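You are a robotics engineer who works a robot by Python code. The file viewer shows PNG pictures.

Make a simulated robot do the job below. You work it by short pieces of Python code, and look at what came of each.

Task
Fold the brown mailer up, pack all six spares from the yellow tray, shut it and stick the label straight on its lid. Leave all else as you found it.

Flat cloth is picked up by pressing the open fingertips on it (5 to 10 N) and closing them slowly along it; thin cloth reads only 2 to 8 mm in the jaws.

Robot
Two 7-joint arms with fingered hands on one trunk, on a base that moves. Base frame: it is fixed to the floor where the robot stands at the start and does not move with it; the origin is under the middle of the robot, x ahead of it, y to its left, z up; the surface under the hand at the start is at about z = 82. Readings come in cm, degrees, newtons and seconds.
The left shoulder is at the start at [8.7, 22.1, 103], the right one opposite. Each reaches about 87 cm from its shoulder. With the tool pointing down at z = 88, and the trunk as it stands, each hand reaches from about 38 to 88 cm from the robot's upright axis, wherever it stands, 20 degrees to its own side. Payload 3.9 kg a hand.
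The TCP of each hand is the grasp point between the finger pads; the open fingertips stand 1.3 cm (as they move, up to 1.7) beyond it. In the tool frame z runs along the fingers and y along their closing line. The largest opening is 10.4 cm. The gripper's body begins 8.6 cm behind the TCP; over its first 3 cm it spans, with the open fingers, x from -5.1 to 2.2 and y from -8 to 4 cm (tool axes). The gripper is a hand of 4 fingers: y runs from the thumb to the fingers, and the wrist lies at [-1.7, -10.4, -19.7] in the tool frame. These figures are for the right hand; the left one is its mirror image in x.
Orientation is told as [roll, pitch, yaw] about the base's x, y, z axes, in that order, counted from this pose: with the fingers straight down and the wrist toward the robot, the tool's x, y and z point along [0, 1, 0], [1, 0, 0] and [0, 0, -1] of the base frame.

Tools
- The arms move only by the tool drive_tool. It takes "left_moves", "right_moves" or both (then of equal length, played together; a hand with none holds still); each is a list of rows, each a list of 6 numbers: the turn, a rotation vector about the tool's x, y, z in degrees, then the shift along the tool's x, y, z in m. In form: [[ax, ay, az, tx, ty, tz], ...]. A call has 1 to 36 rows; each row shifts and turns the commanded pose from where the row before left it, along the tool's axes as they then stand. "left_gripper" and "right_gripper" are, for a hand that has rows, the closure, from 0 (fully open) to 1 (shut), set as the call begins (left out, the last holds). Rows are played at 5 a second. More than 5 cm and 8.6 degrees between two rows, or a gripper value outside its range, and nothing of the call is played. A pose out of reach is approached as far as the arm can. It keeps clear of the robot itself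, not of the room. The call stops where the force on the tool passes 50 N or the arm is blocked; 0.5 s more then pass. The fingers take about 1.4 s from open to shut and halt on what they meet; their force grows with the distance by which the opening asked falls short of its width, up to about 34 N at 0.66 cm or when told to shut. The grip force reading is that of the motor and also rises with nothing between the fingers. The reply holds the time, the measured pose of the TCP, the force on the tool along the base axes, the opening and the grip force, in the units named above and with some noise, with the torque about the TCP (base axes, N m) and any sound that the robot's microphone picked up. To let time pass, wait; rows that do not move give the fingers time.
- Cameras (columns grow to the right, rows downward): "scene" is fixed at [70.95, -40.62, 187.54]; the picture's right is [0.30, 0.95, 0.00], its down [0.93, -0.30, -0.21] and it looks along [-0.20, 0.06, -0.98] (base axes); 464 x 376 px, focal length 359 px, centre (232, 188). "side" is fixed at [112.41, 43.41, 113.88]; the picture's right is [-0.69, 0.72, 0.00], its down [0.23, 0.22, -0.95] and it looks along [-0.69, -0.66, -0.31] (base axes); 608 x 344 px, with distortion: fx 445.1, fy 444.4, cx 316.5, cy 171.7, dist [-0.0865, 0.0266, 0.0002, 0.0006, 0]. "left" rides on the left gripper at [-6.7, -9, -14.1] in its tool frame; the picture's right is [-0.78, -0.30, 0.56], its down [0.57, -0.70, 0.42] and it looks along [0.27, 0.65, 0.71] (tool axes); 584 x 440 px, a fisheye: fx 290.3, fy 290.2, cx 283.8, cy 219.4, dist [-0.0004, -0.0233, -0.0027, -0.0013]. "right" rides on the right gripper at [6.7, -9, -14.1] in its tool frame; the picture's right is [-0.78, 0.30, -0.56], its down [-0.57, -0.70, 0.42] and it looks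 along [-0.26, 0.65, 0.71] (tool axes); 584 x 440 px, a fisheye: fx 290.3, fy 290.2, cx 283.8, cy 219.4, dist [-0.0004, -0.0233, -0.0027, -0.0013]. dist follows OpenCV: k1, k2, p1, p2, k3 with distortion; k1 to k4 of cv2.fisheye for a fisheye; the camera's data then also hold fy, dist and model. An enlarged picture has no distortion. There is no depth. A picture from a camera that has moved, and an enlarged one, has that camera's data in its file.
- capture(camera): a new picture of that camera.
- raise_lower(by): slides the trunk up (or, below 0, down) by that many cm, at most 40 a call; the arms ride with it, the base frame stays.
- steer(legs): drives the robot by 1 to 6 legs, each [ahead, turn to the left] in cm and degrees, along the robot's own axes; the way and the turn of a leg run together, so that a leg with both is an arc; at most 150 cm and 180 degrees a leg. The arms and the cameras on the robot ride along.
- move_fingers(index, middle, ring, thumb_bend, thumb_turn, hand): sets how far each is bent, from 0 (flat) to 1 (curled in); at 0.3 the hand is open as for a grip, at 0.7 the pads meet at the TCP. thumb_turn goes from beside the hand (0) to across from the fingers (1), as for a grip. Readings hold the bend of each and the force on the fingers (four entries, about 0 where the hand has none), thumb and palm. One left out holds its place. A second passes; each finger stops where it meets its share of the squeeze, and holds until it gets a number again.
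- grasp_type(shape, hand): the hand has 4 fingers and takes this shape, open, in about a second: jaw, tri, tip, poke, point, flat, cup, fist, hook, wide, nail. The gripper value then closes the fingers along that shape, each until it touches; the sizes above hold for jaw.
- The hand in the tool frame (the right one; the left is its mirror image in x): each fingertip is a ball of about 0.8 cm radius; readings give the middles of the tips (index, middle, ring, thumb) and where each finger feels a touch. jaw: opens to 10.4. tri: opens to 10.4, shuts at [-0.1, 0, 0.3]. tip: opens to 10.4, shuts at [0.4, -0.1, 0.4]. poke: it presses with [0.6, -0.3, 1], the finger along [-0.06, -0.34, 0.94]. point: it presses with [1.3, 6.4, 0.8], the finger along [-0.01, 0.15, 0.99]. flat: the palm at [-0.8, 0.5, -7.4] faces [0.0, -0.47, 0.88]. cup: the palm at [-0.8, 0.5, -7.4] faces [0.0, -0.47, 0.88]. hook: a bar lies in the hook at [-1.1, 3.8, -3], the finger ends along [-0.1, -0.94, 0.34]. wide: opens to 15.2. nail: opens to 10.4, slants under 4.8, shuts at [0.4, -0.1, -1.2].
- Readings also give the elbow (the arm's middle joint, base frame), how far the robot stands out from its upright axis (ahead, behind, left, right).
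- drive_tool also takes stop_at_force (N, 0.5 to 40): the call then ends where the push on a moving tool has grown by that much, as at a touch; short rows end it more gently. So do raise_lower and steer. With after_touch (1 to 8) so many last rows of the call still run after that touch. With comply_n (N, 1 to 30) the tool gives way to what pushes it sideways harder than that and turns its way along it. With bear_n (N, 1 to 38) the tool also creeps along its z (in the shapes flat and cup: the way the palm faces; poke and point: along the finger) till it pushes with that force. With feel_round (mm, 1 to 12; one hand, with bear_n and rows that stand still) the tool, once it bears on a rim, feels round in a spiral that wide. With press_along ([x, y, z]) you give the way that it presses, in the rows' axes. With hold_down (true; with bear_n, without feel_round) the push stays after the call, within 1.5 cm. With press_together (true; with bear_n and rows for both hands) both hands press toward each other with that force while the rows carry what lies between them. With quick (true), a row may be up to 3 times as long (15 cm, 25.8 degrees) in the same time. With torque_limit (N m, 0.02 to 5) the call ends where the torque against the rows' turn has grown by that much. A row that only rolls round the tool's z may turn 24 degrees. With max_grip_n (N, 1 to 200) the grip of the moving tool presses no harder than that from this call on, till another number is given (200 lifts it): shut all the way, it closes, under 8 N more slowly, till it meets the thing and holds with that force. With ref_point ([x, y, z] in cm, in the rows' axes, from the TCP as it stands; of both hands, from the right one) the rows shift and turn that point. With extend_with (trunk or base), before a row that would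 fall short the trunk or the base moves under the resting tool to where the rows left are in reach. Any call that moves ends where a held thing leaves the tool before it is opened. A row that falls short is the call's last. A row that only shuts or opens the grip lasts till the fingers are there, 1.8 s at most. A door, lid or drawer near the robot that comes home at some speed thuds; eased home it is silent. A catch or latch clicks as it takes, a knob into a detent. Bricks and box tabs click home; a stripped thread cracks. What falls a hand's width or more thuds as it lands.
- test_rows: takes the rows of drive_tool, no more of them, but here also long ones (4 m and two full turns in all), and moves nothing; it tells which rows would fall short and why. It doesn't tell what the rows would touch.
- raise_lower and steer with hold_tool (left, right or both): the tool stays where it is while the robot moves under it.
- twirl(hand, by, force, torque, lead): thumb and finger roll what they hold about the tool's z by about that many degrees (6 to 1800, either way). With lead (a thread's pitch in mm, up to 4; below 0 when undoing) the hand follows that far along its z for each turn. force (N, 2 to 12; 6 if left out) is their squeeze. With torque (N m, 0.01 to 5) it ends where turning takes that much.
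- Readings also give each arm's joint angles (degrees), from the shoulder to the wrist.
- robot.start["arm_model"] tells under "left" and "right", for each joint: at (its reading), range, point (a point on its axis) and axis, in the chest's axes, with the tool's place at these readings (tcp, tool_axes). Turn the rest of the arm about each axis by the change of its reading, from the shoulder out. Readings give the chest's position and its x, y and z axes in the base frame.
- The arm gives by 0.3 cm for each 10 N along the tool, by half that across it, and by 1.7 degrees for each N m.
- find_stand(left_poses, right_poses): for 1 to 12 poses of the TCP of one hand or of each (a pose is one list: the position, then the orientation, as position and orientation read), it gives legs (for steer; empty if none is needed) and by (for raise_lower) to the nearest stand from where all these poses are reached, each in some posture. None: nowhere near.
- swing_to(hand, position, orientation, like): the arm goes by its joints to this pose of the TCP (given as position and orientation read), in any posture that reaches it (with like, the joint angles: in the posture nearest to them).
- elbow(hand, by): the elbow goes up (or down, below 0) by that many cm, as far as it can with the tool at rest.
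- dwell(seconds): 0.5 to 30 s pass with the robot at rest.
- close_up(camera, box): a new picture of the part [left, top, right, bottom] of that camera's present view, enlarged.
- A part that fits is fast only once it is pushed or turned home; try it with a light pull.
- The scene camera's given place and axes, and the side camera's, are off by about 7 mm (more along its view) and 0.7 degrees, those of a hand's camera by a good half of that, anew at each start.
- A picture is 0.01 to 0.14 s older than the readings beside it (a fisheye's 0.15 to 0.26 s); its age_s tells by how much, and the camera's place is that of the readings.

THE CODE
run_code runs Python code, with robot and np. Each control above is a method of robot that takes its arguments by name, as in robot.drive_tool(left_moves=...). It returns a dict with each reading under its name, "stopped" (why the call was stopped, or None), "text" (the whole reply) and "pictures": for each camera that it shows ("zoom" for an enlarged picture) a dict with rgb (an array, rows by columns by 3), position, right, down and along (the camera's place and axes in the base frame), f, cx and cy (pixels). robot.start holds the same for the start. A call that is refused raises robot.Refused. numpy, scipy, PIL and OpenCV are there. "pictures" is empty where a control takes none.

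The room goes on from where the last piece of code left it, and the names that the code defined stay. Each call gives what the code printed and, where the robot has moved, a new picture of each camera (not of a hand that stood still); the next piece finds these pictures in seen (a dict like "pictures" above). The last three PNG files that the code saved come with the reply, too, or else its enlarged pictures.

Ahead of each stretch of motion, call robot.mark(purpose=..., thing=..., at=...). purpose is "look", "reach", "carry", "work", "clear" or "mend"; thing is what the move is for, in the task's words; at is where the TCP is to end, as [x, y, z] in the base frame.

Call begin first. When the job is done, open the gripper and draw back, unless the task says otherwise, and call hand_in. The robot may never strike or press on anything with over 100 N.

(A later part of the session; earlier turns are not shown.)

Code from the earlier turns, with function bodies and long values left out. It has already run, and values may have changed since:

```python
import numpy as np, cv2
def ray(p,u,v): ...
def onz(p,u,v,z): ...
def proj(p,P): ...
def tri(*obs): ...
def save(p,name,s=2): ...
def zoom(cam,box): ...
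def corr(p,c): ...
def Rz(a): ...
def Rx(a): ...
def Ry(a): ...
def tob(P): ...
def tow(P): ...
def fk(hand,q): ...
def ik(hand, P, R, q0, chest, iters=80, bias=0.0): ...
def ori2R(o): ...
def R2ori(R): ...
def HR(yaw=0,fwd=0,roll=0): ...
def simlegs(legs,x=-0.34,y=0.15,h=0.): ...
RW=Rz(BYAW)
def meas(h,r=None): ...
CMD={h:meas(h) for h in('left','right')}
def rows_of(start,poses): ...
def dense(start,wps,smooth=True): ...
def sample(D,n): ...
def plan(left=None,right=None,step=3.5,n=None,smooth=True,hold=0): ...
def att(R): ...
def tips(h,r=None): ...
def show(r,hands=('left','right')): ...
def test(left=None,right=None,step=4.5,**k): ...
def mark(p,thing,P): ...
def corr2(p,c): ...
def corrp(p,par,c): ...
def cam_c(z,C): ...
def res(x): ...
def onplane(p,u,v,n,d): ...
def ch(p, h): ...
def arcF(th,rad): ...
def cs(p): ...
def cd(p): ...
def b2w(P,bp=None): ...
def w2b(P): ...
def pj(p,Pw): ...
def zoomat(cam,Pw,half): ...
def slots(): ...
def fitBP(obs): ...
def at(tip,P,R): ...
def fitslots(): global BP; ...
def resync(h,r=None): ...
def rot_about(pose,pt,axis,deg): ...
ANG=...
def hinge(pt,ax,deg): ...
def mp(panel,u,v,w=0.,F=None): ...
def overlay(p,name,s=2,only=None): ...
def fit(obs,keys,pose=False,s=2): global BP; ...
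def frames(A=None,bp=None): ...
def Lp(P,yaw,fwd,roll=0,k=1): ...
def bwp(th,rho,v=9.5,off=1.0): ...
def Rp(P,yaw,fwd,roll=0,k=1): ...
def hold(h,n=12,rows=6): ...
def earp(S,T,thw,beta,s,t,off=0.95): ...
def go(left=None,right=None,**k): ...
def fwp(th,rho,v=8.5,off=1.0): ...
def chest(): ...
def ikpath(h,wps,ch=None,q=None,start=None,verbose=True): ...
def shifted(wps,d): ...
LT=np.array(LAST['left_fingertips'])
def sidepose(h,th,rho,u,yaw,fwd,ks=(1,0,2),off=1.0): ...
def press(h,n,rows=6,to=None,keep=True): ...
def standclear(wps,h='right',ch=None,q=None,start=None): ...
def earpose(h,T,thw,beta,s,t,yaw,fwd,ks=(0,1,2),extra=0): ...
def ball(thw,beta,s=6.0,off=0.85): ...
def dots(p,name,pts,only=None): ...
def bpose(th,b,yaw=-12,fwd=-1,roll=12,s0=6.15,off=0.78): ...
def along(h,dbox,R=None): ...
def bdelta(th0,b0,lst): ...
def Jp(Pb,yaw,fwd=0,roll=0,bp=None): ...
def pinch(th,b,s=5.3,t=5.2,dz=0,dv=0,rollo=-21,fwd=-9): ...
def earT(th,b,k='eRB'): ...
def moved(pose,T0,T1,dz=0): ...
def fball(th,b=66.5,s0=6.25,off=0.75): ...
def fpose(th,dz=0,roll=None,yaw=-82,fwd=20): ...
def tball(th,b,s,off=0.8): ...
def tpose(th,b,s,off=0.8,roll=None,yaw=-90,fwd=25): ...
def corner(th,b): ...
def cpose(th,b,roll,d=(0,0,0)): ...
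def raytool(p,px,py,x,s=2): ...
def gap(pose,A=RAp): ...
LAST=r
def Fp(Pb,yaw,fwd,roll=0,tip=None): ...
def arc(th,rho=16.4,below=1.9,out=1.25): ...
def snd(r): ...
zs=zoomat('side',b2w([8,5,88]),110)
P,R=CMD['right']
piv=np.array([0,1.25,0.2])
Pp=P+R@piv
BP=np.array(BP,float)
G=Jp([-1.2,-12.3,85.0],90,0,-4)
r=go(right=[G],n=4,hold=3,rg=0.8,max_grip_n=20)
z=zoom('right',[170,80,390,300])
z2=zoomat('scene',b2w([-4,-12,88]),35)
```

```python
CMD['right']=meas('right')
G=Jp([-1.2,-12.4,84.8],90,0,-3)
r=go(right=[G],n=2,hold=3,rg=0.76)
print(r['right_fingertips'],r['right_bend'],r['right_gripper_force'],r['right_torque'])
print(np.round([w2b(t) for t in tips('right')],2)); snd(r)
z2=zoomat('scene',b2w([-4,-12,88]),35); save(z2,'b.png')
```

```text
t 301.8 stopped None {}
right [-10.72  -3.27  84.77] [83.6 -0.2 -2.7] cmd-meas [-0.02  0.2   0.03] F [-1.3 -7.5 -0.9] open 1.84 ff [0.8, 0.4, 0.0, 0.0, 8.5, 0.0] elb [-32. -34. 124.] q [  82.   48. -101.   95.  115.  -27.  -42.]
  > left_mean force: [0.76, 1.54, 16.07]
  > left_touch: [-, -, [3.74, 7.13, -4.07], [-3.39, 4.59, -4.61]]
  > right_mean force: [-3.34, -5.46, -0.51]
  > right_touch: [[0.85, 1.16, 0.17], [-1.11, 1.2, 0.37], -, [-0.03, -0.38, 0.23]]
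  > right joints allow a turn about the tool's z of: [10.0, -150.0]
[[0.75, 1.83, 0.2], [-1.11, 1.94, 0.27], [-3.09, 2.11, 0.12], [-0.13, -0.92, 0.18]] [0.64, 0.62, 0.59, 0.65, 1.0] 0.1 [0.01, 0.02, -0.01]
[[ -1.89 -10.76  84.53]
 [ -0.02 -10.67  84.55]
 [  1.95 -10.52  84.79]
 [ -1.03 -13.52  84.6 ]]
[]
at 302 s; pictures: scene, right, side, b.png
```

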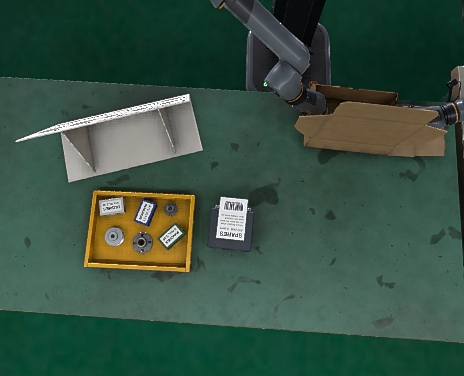

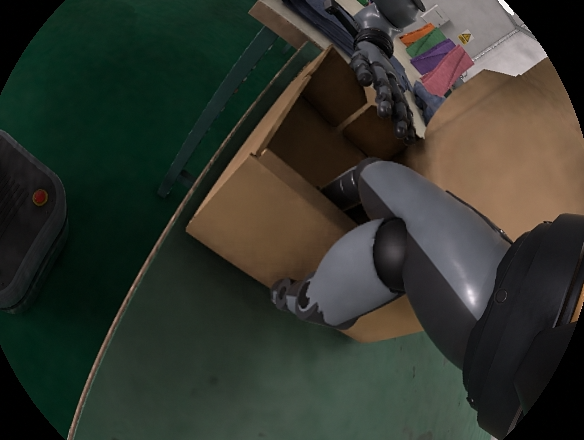

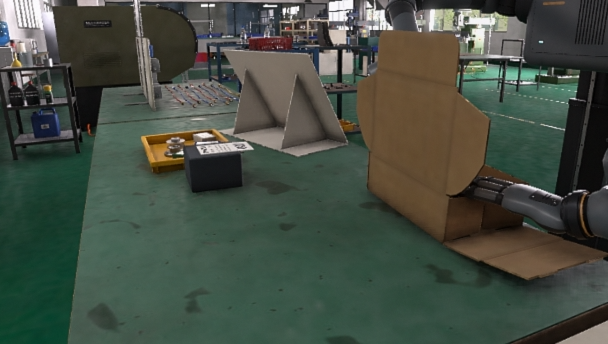

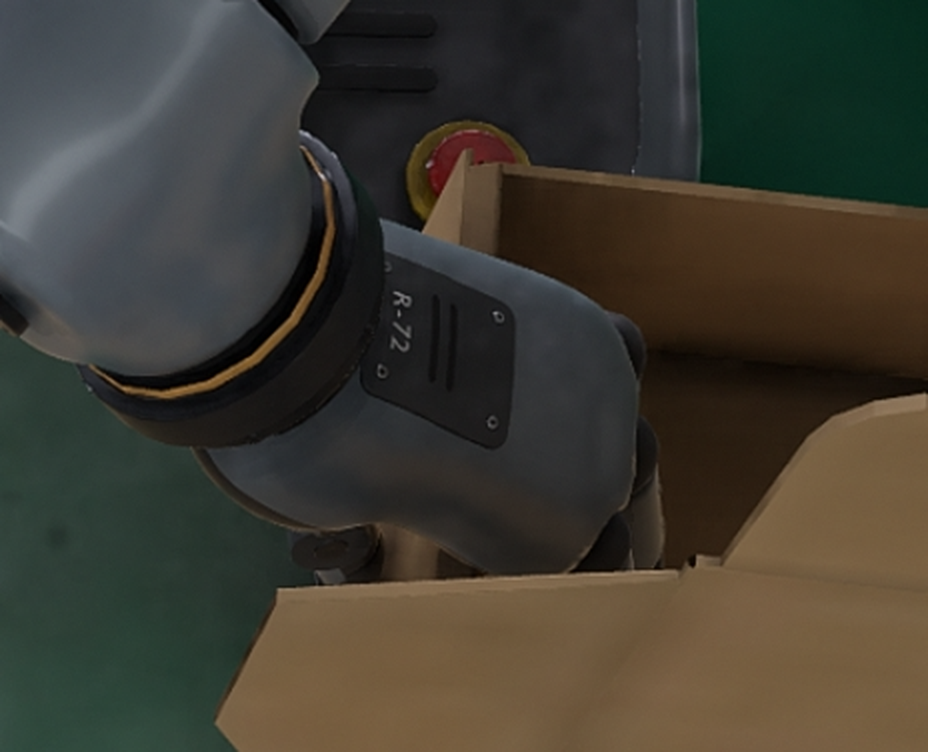

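```python
Pm,Rm=meas('right')
def ray_tool(pic,px,py,h='right',s=2):
    d=np.array(pic['right'])*(px/s-pic['cx'])/pic['f']+np.array(pic['down'])*(py/s-pic['cy'])/pic['f']+np.array(pic['along'])
    P,R=meas(h); return R.T@(tob(pic['position'])-P), R.T@(RW.T@d)
zr=zoom('right',[170,80,390,300])
for px in [(965,600),(975,670),(1015,750),(1100,745),(950,775),(850,860),(770,960),(970,680),(890,718),(780,615),(950,500),(1080,462),(975,540),(1160,730)]:
    o,d=ray_tool(zr,*px); print(px,[np.round((o+d*(x-o[0])/d[0])[1:],1).tolist() for x in (2.2,1.2,0)])
G=Jp([-1.25,-13.2,84.4],90,0,-3)
mark('work','right inner wall of the mailer',G[0])
r=go(right=[G],n=2,hold=6,rg=1.0,max_grip_n=14,comply_n=3,check=False)
print(r['right_fingertips'],r['right_bend'],r['right_gripper_force'],r['right_torque'])
print(np.round([w2b(t) for t in tips('right')],2)); snd(r)
z2=zoomat('scene',b2w([0,0,88]),75); overlay(z2,'b.png')
```

```text
(965, 600) [[0.1, -8.2], [2.1, -6.9], [4.5, -5.4]]
(975, 670) [[-1.0, -8.4], [0.8, -7.2], [2.9, -5.8]]
(1015, 750) [[-2.2, -9.0], [-0.7, -7.9], [1.0, -6.6]]
(1100, 745) [[-2.7, -9.8], [-1.3, -8.8], [0.4, -7.7]]
(950, 775) [[-2.1, -8.4], [-0.6, -7.1], [1.2, -5.7]]
(850, 860) [[-2.5, -7.4], [-1.0, -6.0], [0.7, -4.2]]
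(770, 960) [[-3.1, -6.6], [-1.9, -5.1], [-0.3, -3.1]]
(970, 680) [[-1.1, -8.4], [0.7, -7.2], [2.7, -5.7]]
(890, 718) [[-0.9, -7.5], [0.9, -6.1], [3.0, -4.4]]
(780, 615) [[2.5, -4.9], [5.0, -3.0], [8.0, -0.6]]
(950, 500) [[2.1, -7.6], [4.6, -6.2], [7.5, -4.6]]
(1080, 462) [[1.1, -9.3], [3.3, -8.3], [5.9, -7.0]]
(975, 540) [[1.0, -8.1], [3.2, -6.9], [5.8, -5.3]]
(1160, 730) [[-2.8, -10.2], [-1.4, -9.4], [0.2, -8.4]]
t 306.4 stopped None {}
right [-10.94  -3.73  84.39] [84.4 -0.2 -2.7] cmd-meas [0. 0. 0.] F [-0.1  1.5  0.2] open 1.33 ff [4.7, 3.0, 1.8, 0.0, 7.7, 0.0] elb [-32. -35. 124.] q [  81.   49. -100.   95.  115.  -28.  -44.]
  > left_mean force: [0.0, 1.0, 16.81]
  > left_touch: [-, -, [3.84, 6.74, -4.26], [-3.32, 4.65, -4.55]]
  > right_mean force: [1.65, 0.48, 0.17]
  > right_touch: [[0.8, 1.25, 0.29], [-1.07, 1.18, 0.25], [-3.23, 1.26, 0.03], [0.04, 0.18, 0.07]]
  > right joints allow a turn about the tool's z of: [10.0, -150.0]
[[0.79, 1.69, 0.32], [-1.15, 1.85, 0.34], [-3.07, 1.79, 0.02], [-0.01, -0.42, 0.13]] [0.63, 0.63, 0.63, 0.73, 1.0] 14.6 [0.02, 0.01, 0.05]
[[ -2.12 -11.4   84.03]
 [ -0.18 -11.23  84.1 ]
 [  1.72 -11.28  84.51]
 [ -1.32 -13.51  84.26]]
[]
at 307 s; pictures: scene, right, side, b.png
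```

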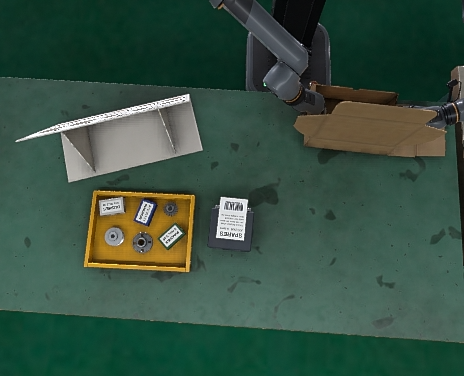

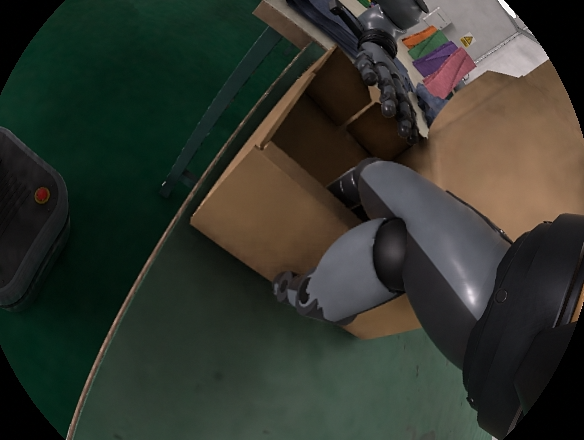

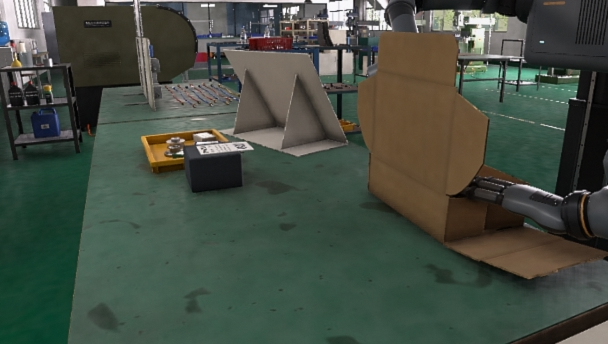

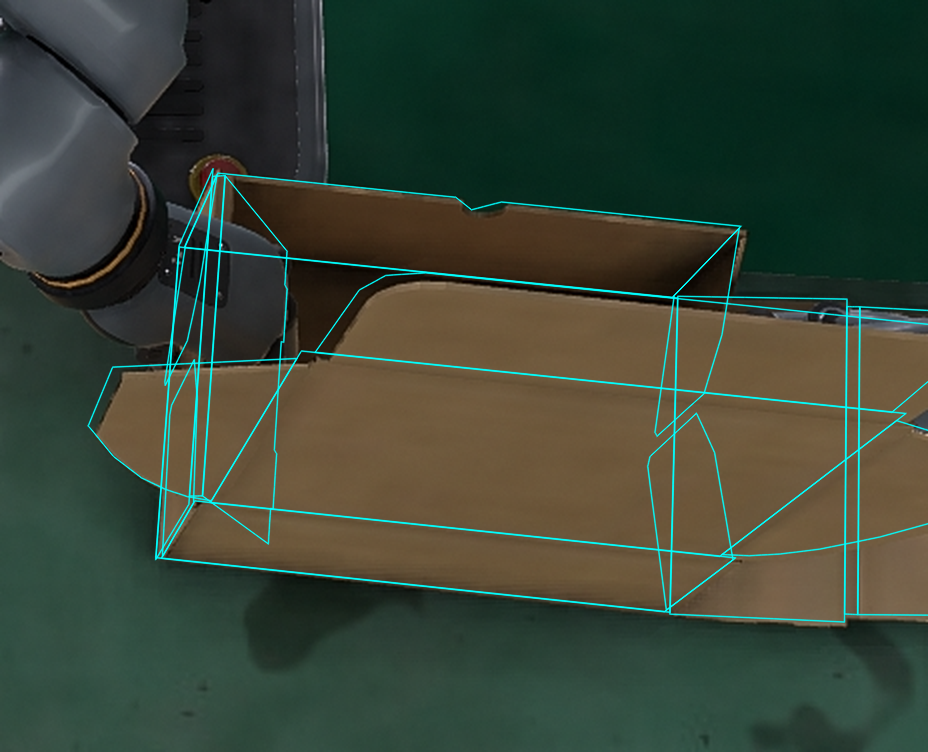

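```python
print(LT)
P,R=meas('right'); inner=w2b(P+R@np.array([-1,1.23,0.25])); outer=w2b(P+R@np.array([0,0.18,0.07])); print(inner,outer)
BP[:2]+=(Rz(BP[2])@np.array([0,(inner[1]+outer[1])/2+12.55,0]))[:2]; print(BP)
ANG.update(oR=90,rR=70,iR=110,bw=90,eRF=90,eRB=90)
resync('left'); print(w2b(CMD['left'][0]),att(CMD['left'][1])-[BP[2],0,0]); print(np.round([w2b(t) for t in tips('left')],2))
z2=zoomat('scene',b2w([0,0,88]),75); overlay(z2,'b.png')
G=Lp([-6.0,-12.3,92.6],-80,20,0,2)
print(np.round([w2b(G[0]+G[1]@t) for t in LT],2))
G=Lp([-6.0,-12.3,92.6],-80,20,-12,2)
print(np.round([w2b(G[0]+G[1]@t) for t in LT],2))
```

```text
[[-1.66  9.53 -2.41]
 [ 1.12 10.42 -1.9 ]
 [ 3.92  9.7  -2.33]
 [-4.2   5.61 -4.65]]
[ -0.33 -11.85  84.18] [ -1.34 -12.91  84.32]
[-8.25  9.32 -5.9 ]
[-0.64 13.9  82.35] [-70.31  32.04  -6.29]
[[ 0.85  7.39 90.13]
 [ 3.84  7.36 89.9 ]
 [ 6.06  9.21 89.41]
 [-2.43 10.91 90.14]]
[[-11.53 -13.08  92.62]
 [ -8.61 -13.6   92.44]
 [ -6.   -12.3   92.6 ]
 [-14.8   -9.14  93.38]]
[[-11.4  -13.06  93.78]
 [ -8.59 -13.59  93.03]
 [ -6.   -12.3   92.6 ]
 [-14.47  -9.08  95.05]]
at 307 s; pictures: b.png
```

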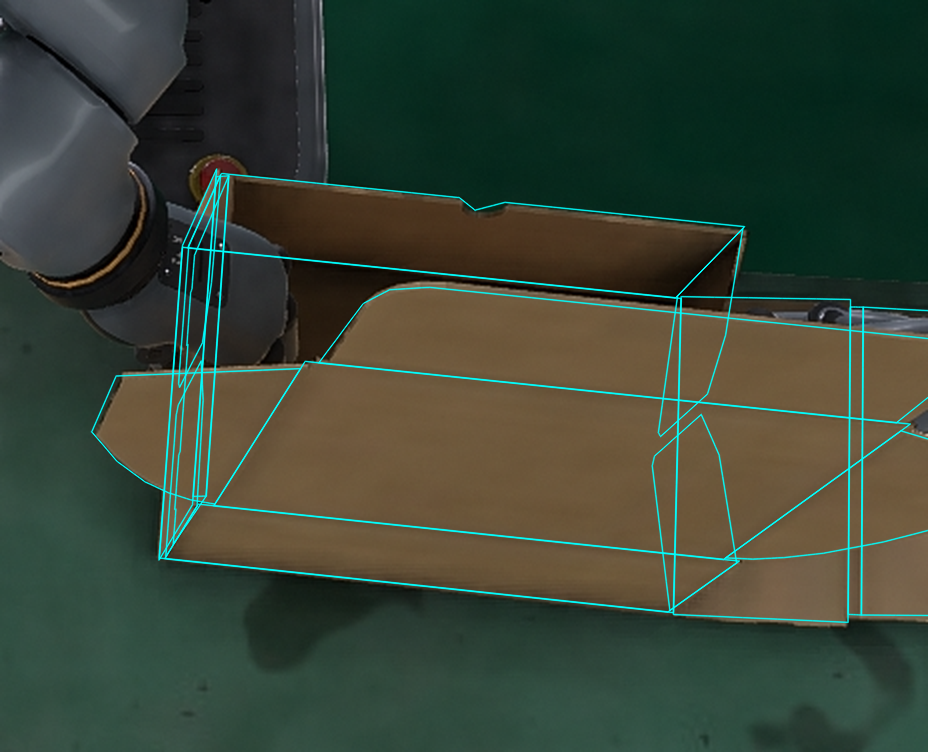

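```python
P,R=CMD['left']
Lw=[(P+[0,0,3.4],R),Lp([-1.0,5.5,95.2],-72,26,-9,2),Lp([-6.1,-4,94.6],-75,20,-13,2),Lp([-6.2,-12.25,92.6],-75,18,-14,2)]
mark('reach','right side wall top of the mailer',Lw[-1][0])
r=go(left=Lw,right=[CMD['right']],step=3.0,max_grip_n=6)
print(np.round([w2b(t) for t in tips('left')],2)); print(np.round([w2b(t) for t in tips('right')],2)); snd(r)
p=robot.capture(camera='left')['pictures']['left']; save(p,'a.png',2)
z=zoom('right',[170,60,390,280]); save(z,'c.png',2)
z2=zoomat('scene',b2w([0,0,88]),75); overlay(z2,'b.png')
```

```text
t 309.9 stopped None {}
left [-22.     5.37  87.85] [-81.   17.8 -14.2] cmd-meas [-0.02 -0.    0.64] F [-0.5 -0.3  0.5] open 9.6 ff [0.1, 0.0, 0.1, 0.0, 0.0, 0.1] elb [-47.  43. 104.] q [ 19.  49. -35. 116.  93. -57. -35.]
right [-10.88  -3.7   84.55] [84.4 -0.2 -2.7] cmd-meas [-0.06 -0.03 -0.16] F [0.2 0.2 0.1] open 1.02 ff [1.3, 1.6, 0.9, 0.1, 4.0, 0.0] elb [-32. -35. 123.] q [  82.   50. -101.   96.  115.  -27.  -44.]
  > right_touch: [[0.87, 1.22, 0.44], [-1.06, 1.15, 0.39], [-3.08, 1.11, 0.12], [-0.04, 0.14, 0.14]]
  > left joints allow a turn about the tool's z of: [160.0, -170.0]
  > right joints allow a turn about the tool's z of: [10.0, -150.0]
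[[-11.39 -13.52  93.31]
 [ -8.53 -13.82  92.44]
 [ -6.45 -12.14  91.6 ]
 [-14.7   -9.81  94.84]]
[[ -2.05 -11.43  84.14]
 [ -0.1  -11.42  84.16]
 [  1.81 -11.5   84.64]
 [ -1.13 -13.63  84.3 ]]
[]
at 310 s; pictures: scene, left, side, a.png, c.png, b.png
```

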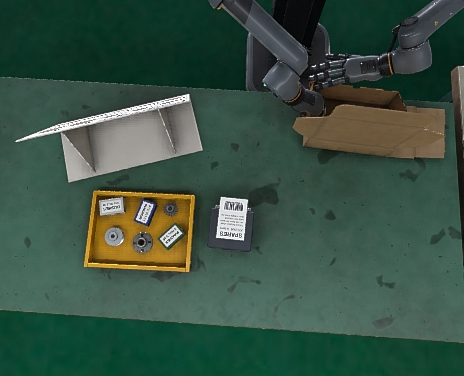

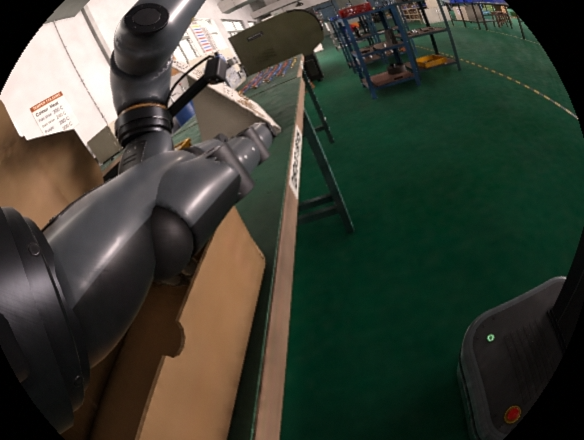

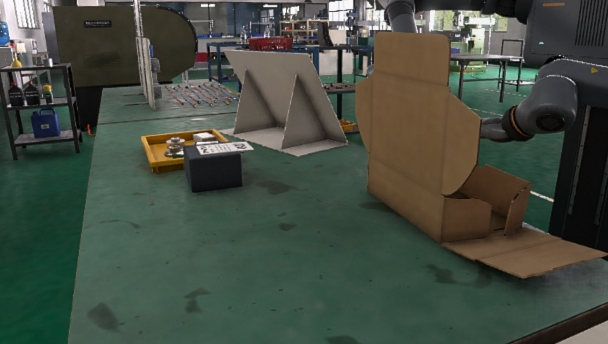

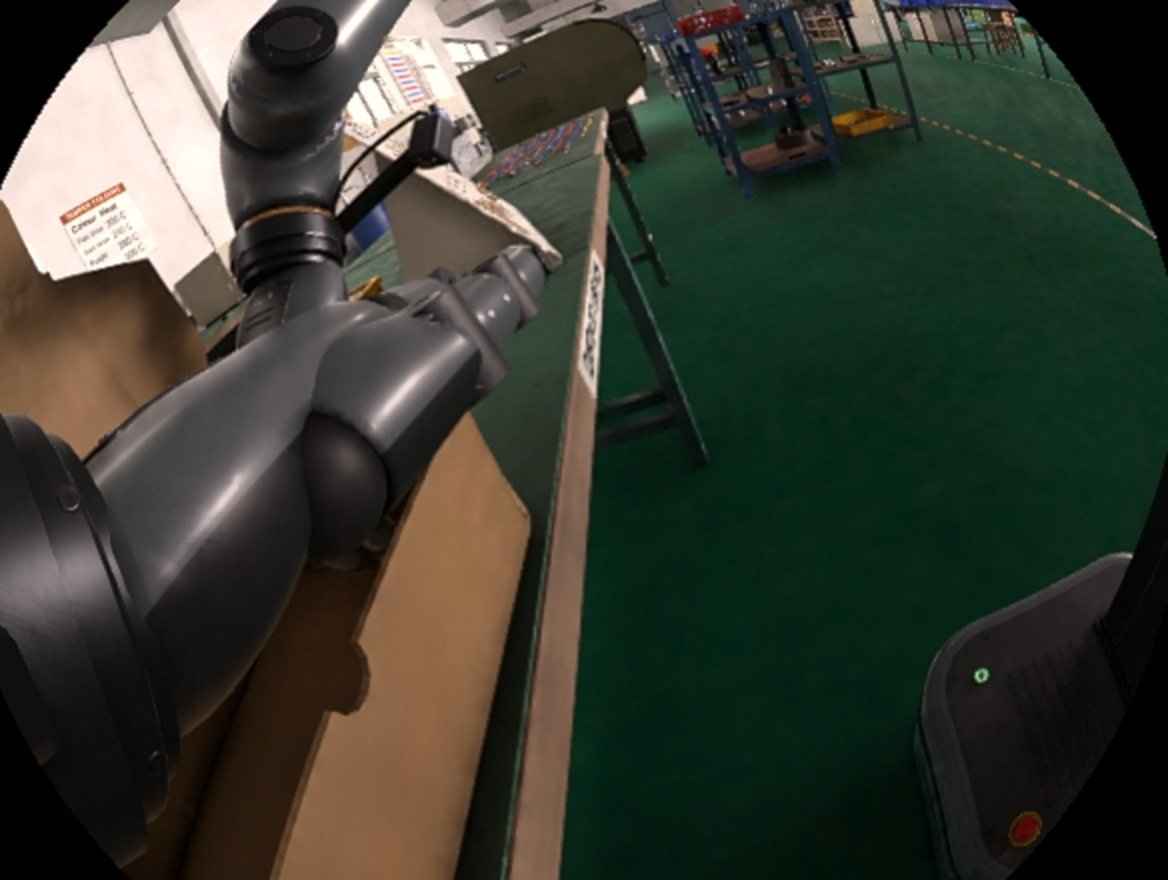

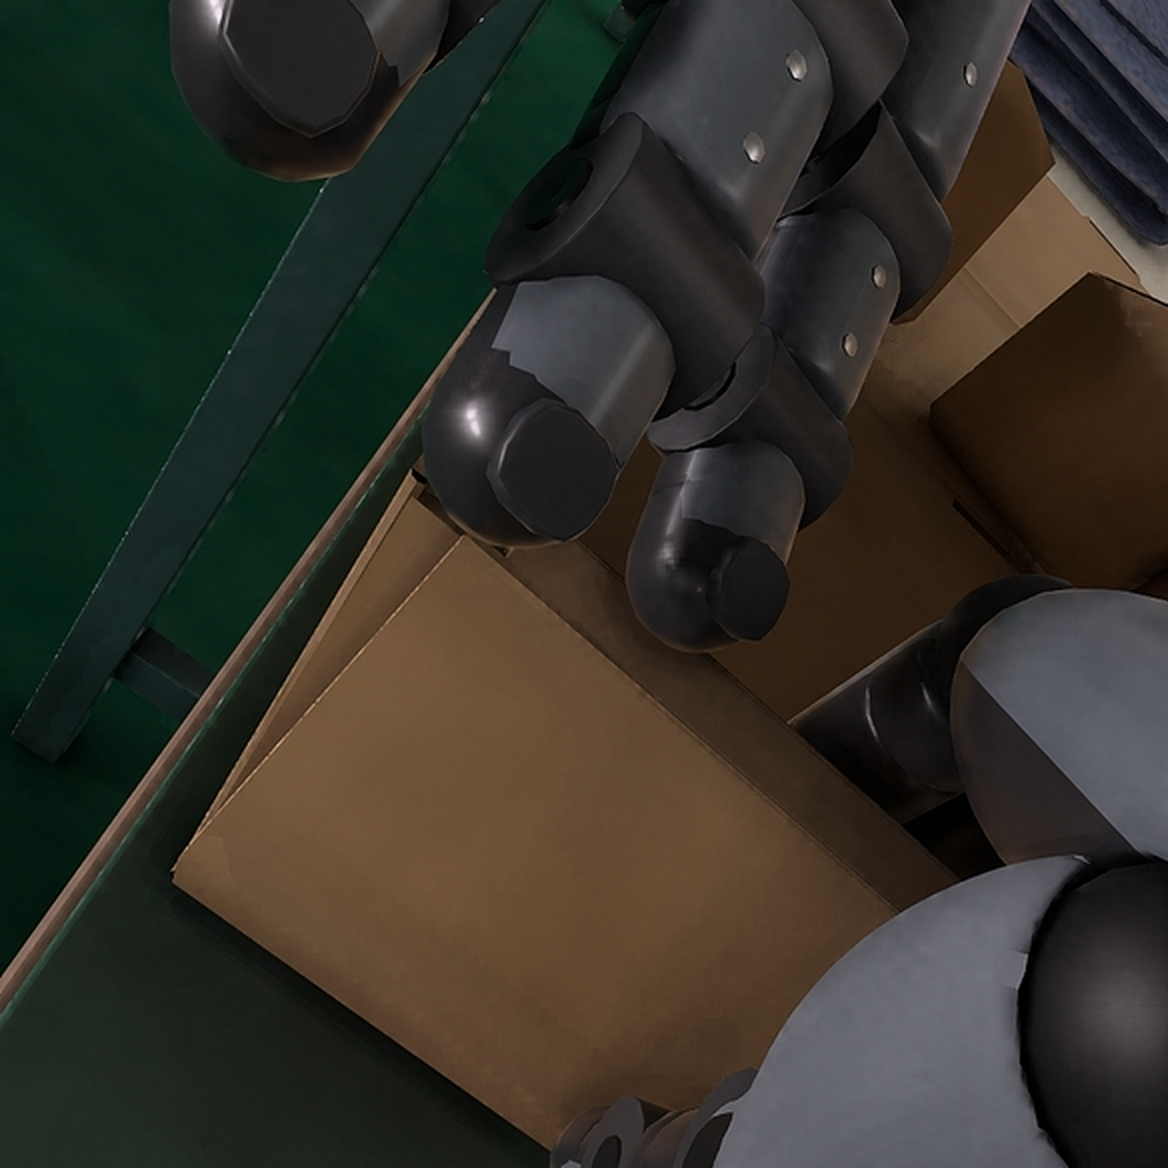

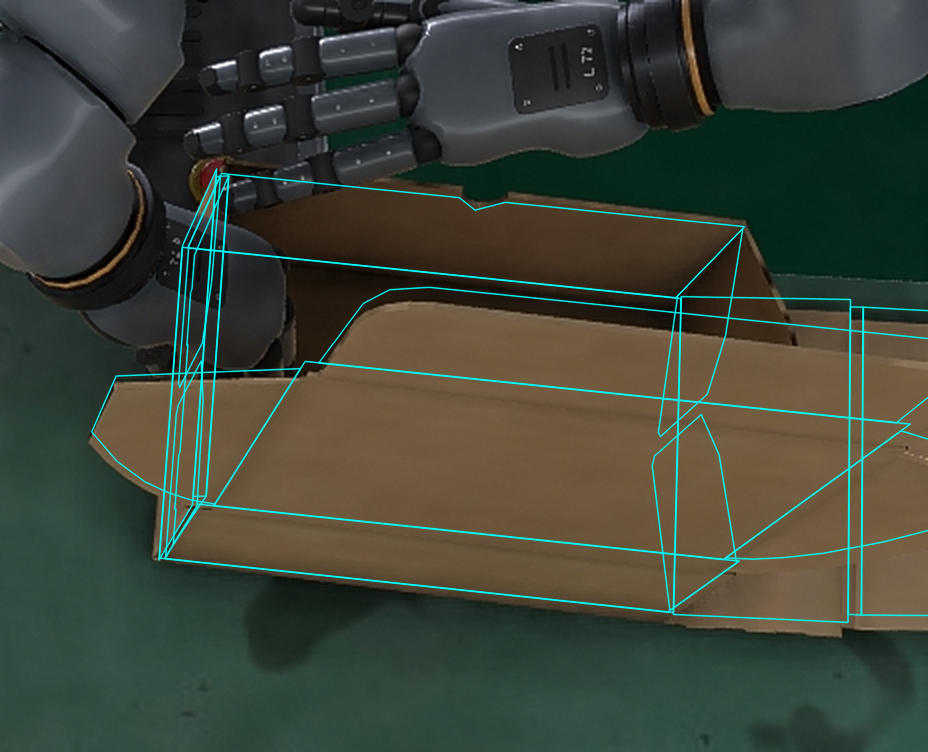

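```python
P,R=CMD['left']
G=(P+Rz(BP[2])@np.array([0.2,-0.15,0]),R)
mark('work','right side wall tabs of the mailer',G[0]+[0,0,-0.6])
r=go(left=[G],n=1,hold=7,bear_n=15,press_along=along('left',[0,0,-1]),check=False)
print(r['right_finger forces'],r['right_ft_force'])
print(np.round([w2b(t) for t in tips('left')],2)); snd(r)
z=zoom('right',[170,60,390,280]); save(z,'c.png',2)
```

```text
t 312.1 stopped None {}
left [-21.62   5.07  85.74] [-81.5  18.7 -13.3] cmd-meas [0. 0. 0.] F [-2.2 -0.2  8.2] open 9.6 ff [0.0, 0.0, 7.0, 0.0, 0.0, 0.1] elb [-48.  43. 103.] q [ 19.  47. -36. 112.  93. -56. -39.]
  > left_mean force: [-1.9, 0.38, 4.44]
  > left_touch: [-, -, [4.14, 9.76, -2.84], -]
  > right_mean force: [1.75, -0.4, -0.06]
  > right_touch: [[0.94, 1.16, 0.48], [-1.17, 1.09, 0.38], [-3.08, 1.07, 0.15], [-0.13, 0.19, 0.27]]
  > left joints allow a turn about the tool's z of: [160.0, -130.0]
[1.2, 2.0, 1.0, 0.0, 3.2, 0.0] [2.6, 0.2, 0.3]
[[-11.12 -13.72  91.34]
 [ -8.25 -14.04  90.52]
 [ -5.64 -12.59  90.88]
 [-14.45  -9.98  92.76]]
[]
at 312 s; pictures: scene, left, side, c.png
```

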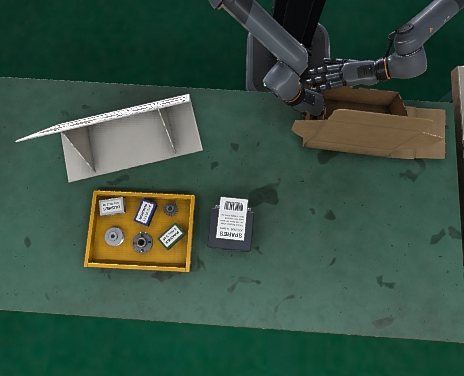

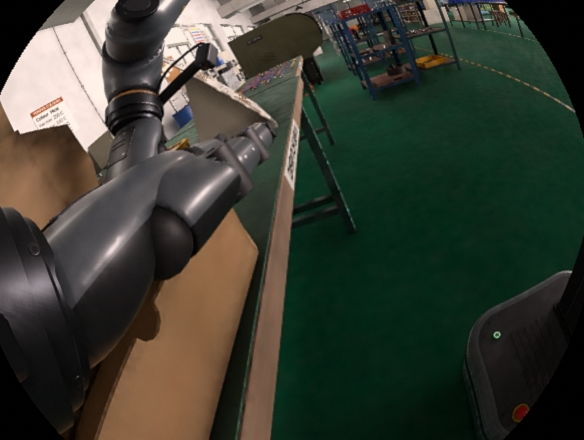

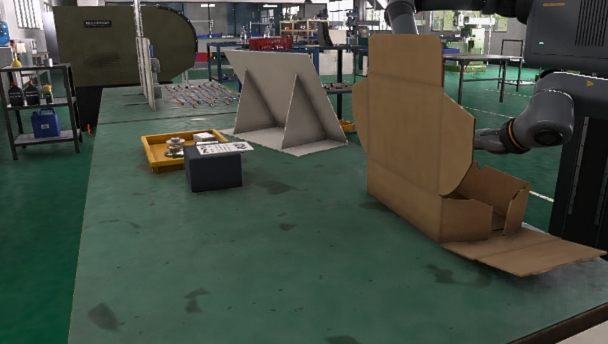

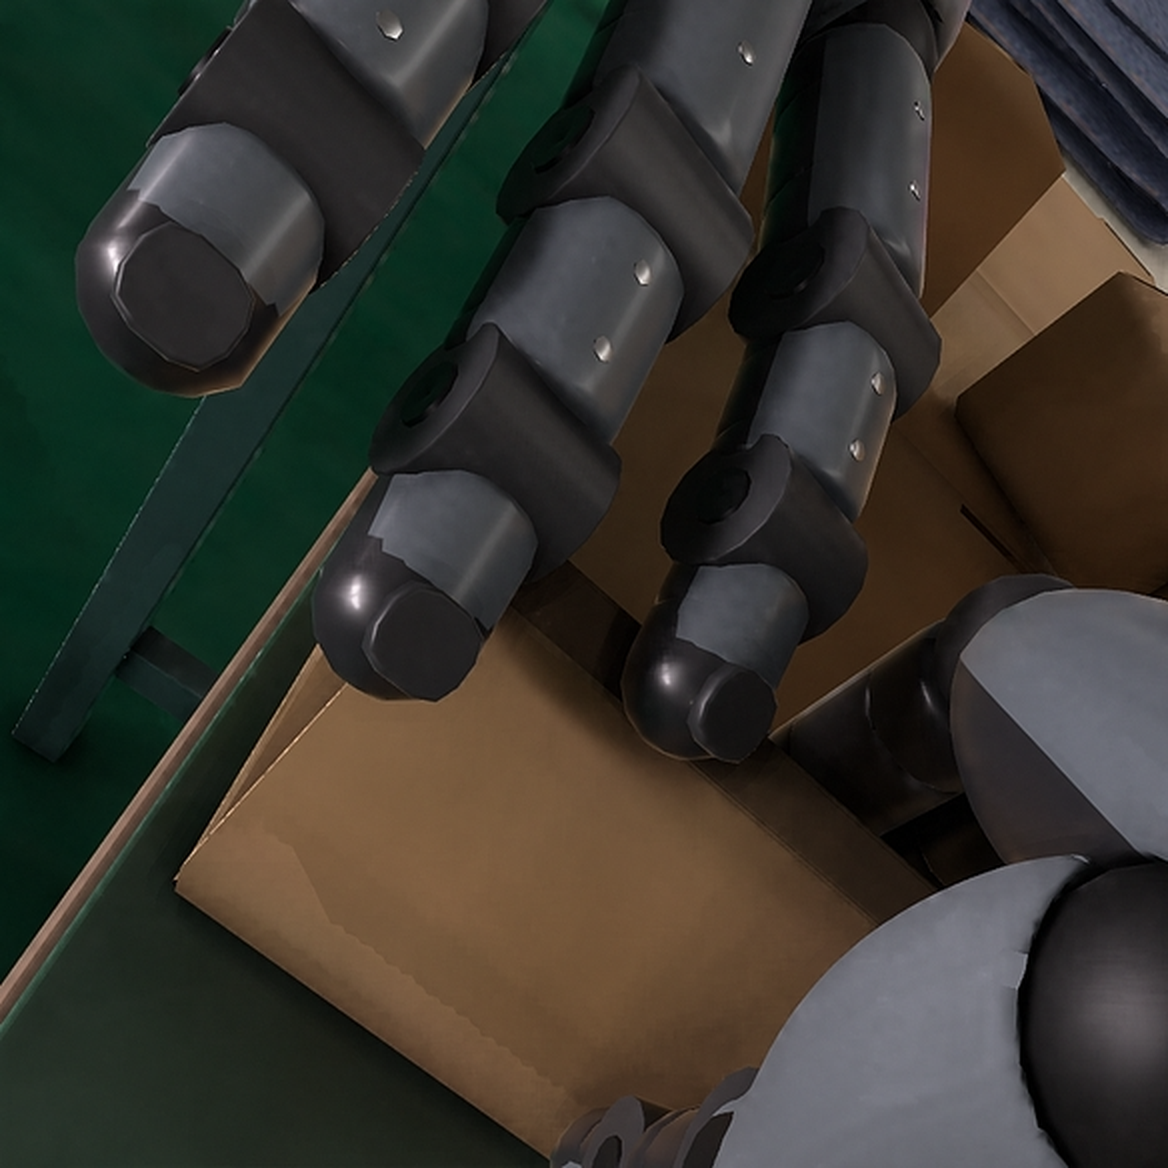

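```python
tp=np.array(LAST['left_fingertips'][2]); print(tp)
P,R=CMD['left']; X=P+R@tp
G=at(tp,X+Rz(BP[2])@np.array([-0.1,0.5,0]),HR(-75+BP[2],8,-20))
r=go(left=[G],n=3,hold=8,bear_n=15,press_along=along('left',[0,0,-1],HR(-75+BP[2],12,-17)),check=False)
print(r['right_finger forces'],r['right_ft_force'],r['left_fingertips'])
print(np.round([w2b(t) for t in tips('left')],2)); snd(r)
z=zoom('right',[170,60,390,280]); save(z,'c.png',2)
```

```text
[ 3.93 10.11 -3.13]
t 314.8 stopped None {}
left [-21.72   5.78  87.75] [-82.2  10.8 -18.6] cmd-meas [0. 0. 0.] F [ 2.5 -8.3 20.2] open 9.6 ff [0.1, 0.0, 21.6, 0.1, 0.0, 0.1] elb [-44.  42. 105.] q [ 26.  48. -38. 111.  94. -65. -31.]
  > left_mean force: [-2.15, -4.22, 18.26]
  > left_touch: [-, -, [4.0, 9.71, -2.28], -]
  > right_mean force: [2.63, 0.47, -0.01]
  > right_touch: [[0.9, 1.34, 0.4], [-1.12, 1.19, 0.37], [-3.16, 1.26, 0.08], [-0.01, 0.29, 0.21]]
  > left joints allow a turn about the tool's z of: [160.0, -170.0]
[1.8, 2.8, 1.6, 0.0, 3.9, 0.0] [2.4, 1.4, 0.2] [[-1.62, 9.58, -2.42], [1.2, 10.5, -1.93], [3.92, 9.91, -2.57], [-4.17, 5.64, -4.66]]
[[-11.11 -13.66  92.22]
 [ -8.38 -14.02  91.02]
 [ -5.88 -12.69  90.65]
 [-14.03  -9.96  94.42]]
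[]
at 315 s; pictures: scene, left, side, c.png
```

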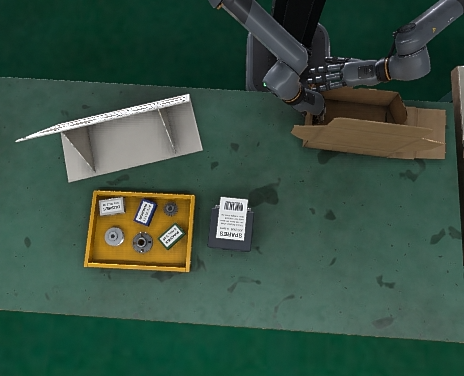

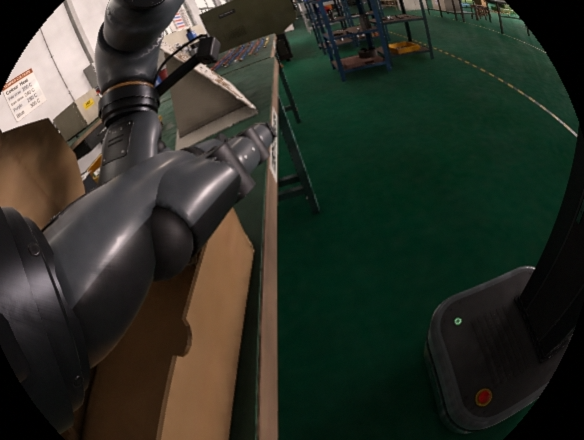

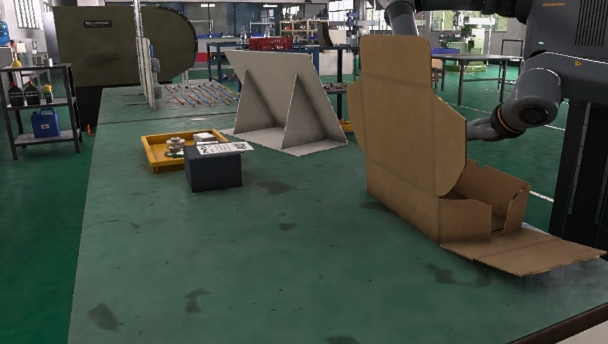

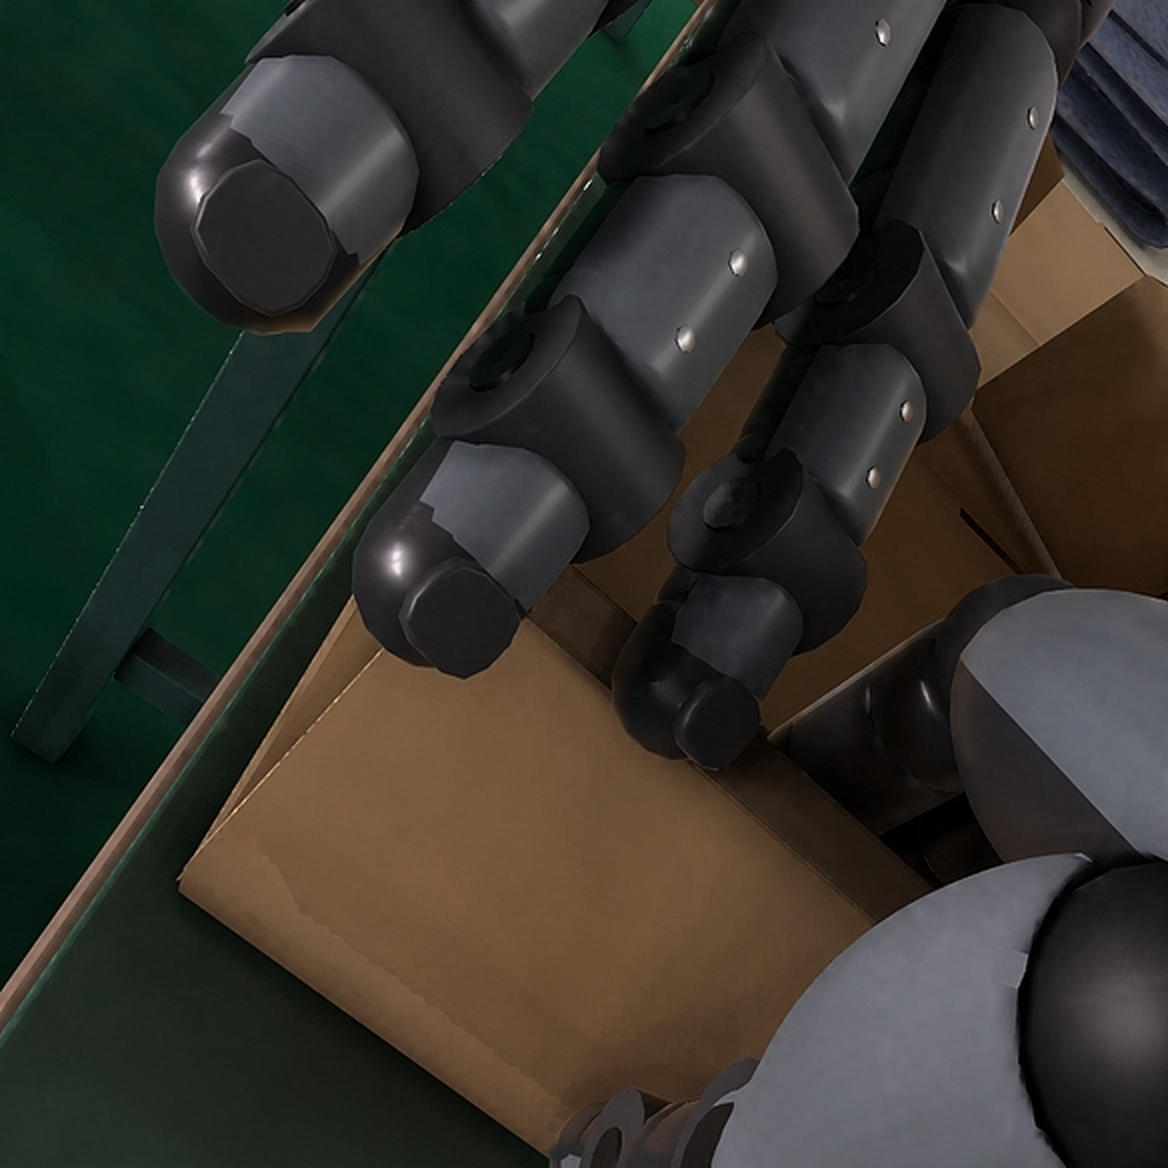

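```python
tp=np.array([3.92,9.75,-2.38])
P,R=CMD['left']; D=Rz(BP[2])
G1=(P+D@np.array([-0.2,0.1,1.3]),R); G2=(P+D@np.array([-0.25,0.3,1.3]),R)
r=go(left=[G1,G2],n=2,hold=1,check=False)
print(np.round([w2b(t) for t in tips('left')],2),r['left_fingertips']); snd(r)
z=zoom('right',[170,60,390,280]); save(z,'c.png',2)
zs=zoomat('side',b2w([4,5,95]),140); ANG['bw']=81; ANG['fw']=85; overlay(zs,'a.png',only=['bw','lid','tuck','fw','dL','dR'])
```

```text
t 315.9 stopped None {}
left [-21.92   6.13  88.81] [-81.7   9.6 -19.6] cmd-meas [-0.02 -0.03  0.24] F [ 3.  -8.9 14.3] open 9.6 ff [0.0, 0.1, 15.7, 0.0, 0.1, 0.0] elb [-44.  43. 105.] q [ 27.  48. -37. 112.  94. -66. -29.]
  > left_touch: [-, -, [4.0, 9.07, -1.58], -]
  > right_touch: [[0.93, 1.38, 0.41], [-0.98, 1.21, 0.31], [-3.02, 0.92, 0.06], [0.01, 0.44, 0.17]]
  > left joints allow a turn about the tool's z of: [160.0, -170.0]
[[-11.25 -13.39  93.1 ]
 [ -8.54 -13.73  91.84]
 [ -6.53 -11.98  90.88]
 [-14.11  -9.72  95.42]] [[-1.62, 9.58, -2.42], [1.2, 10.5, -1.93], [3.76, 9.29, -2.03], [-4.17, 5.64, -4.66]]
[]
at 316 s; pictures: scene, left, side, c.png, a.png
```

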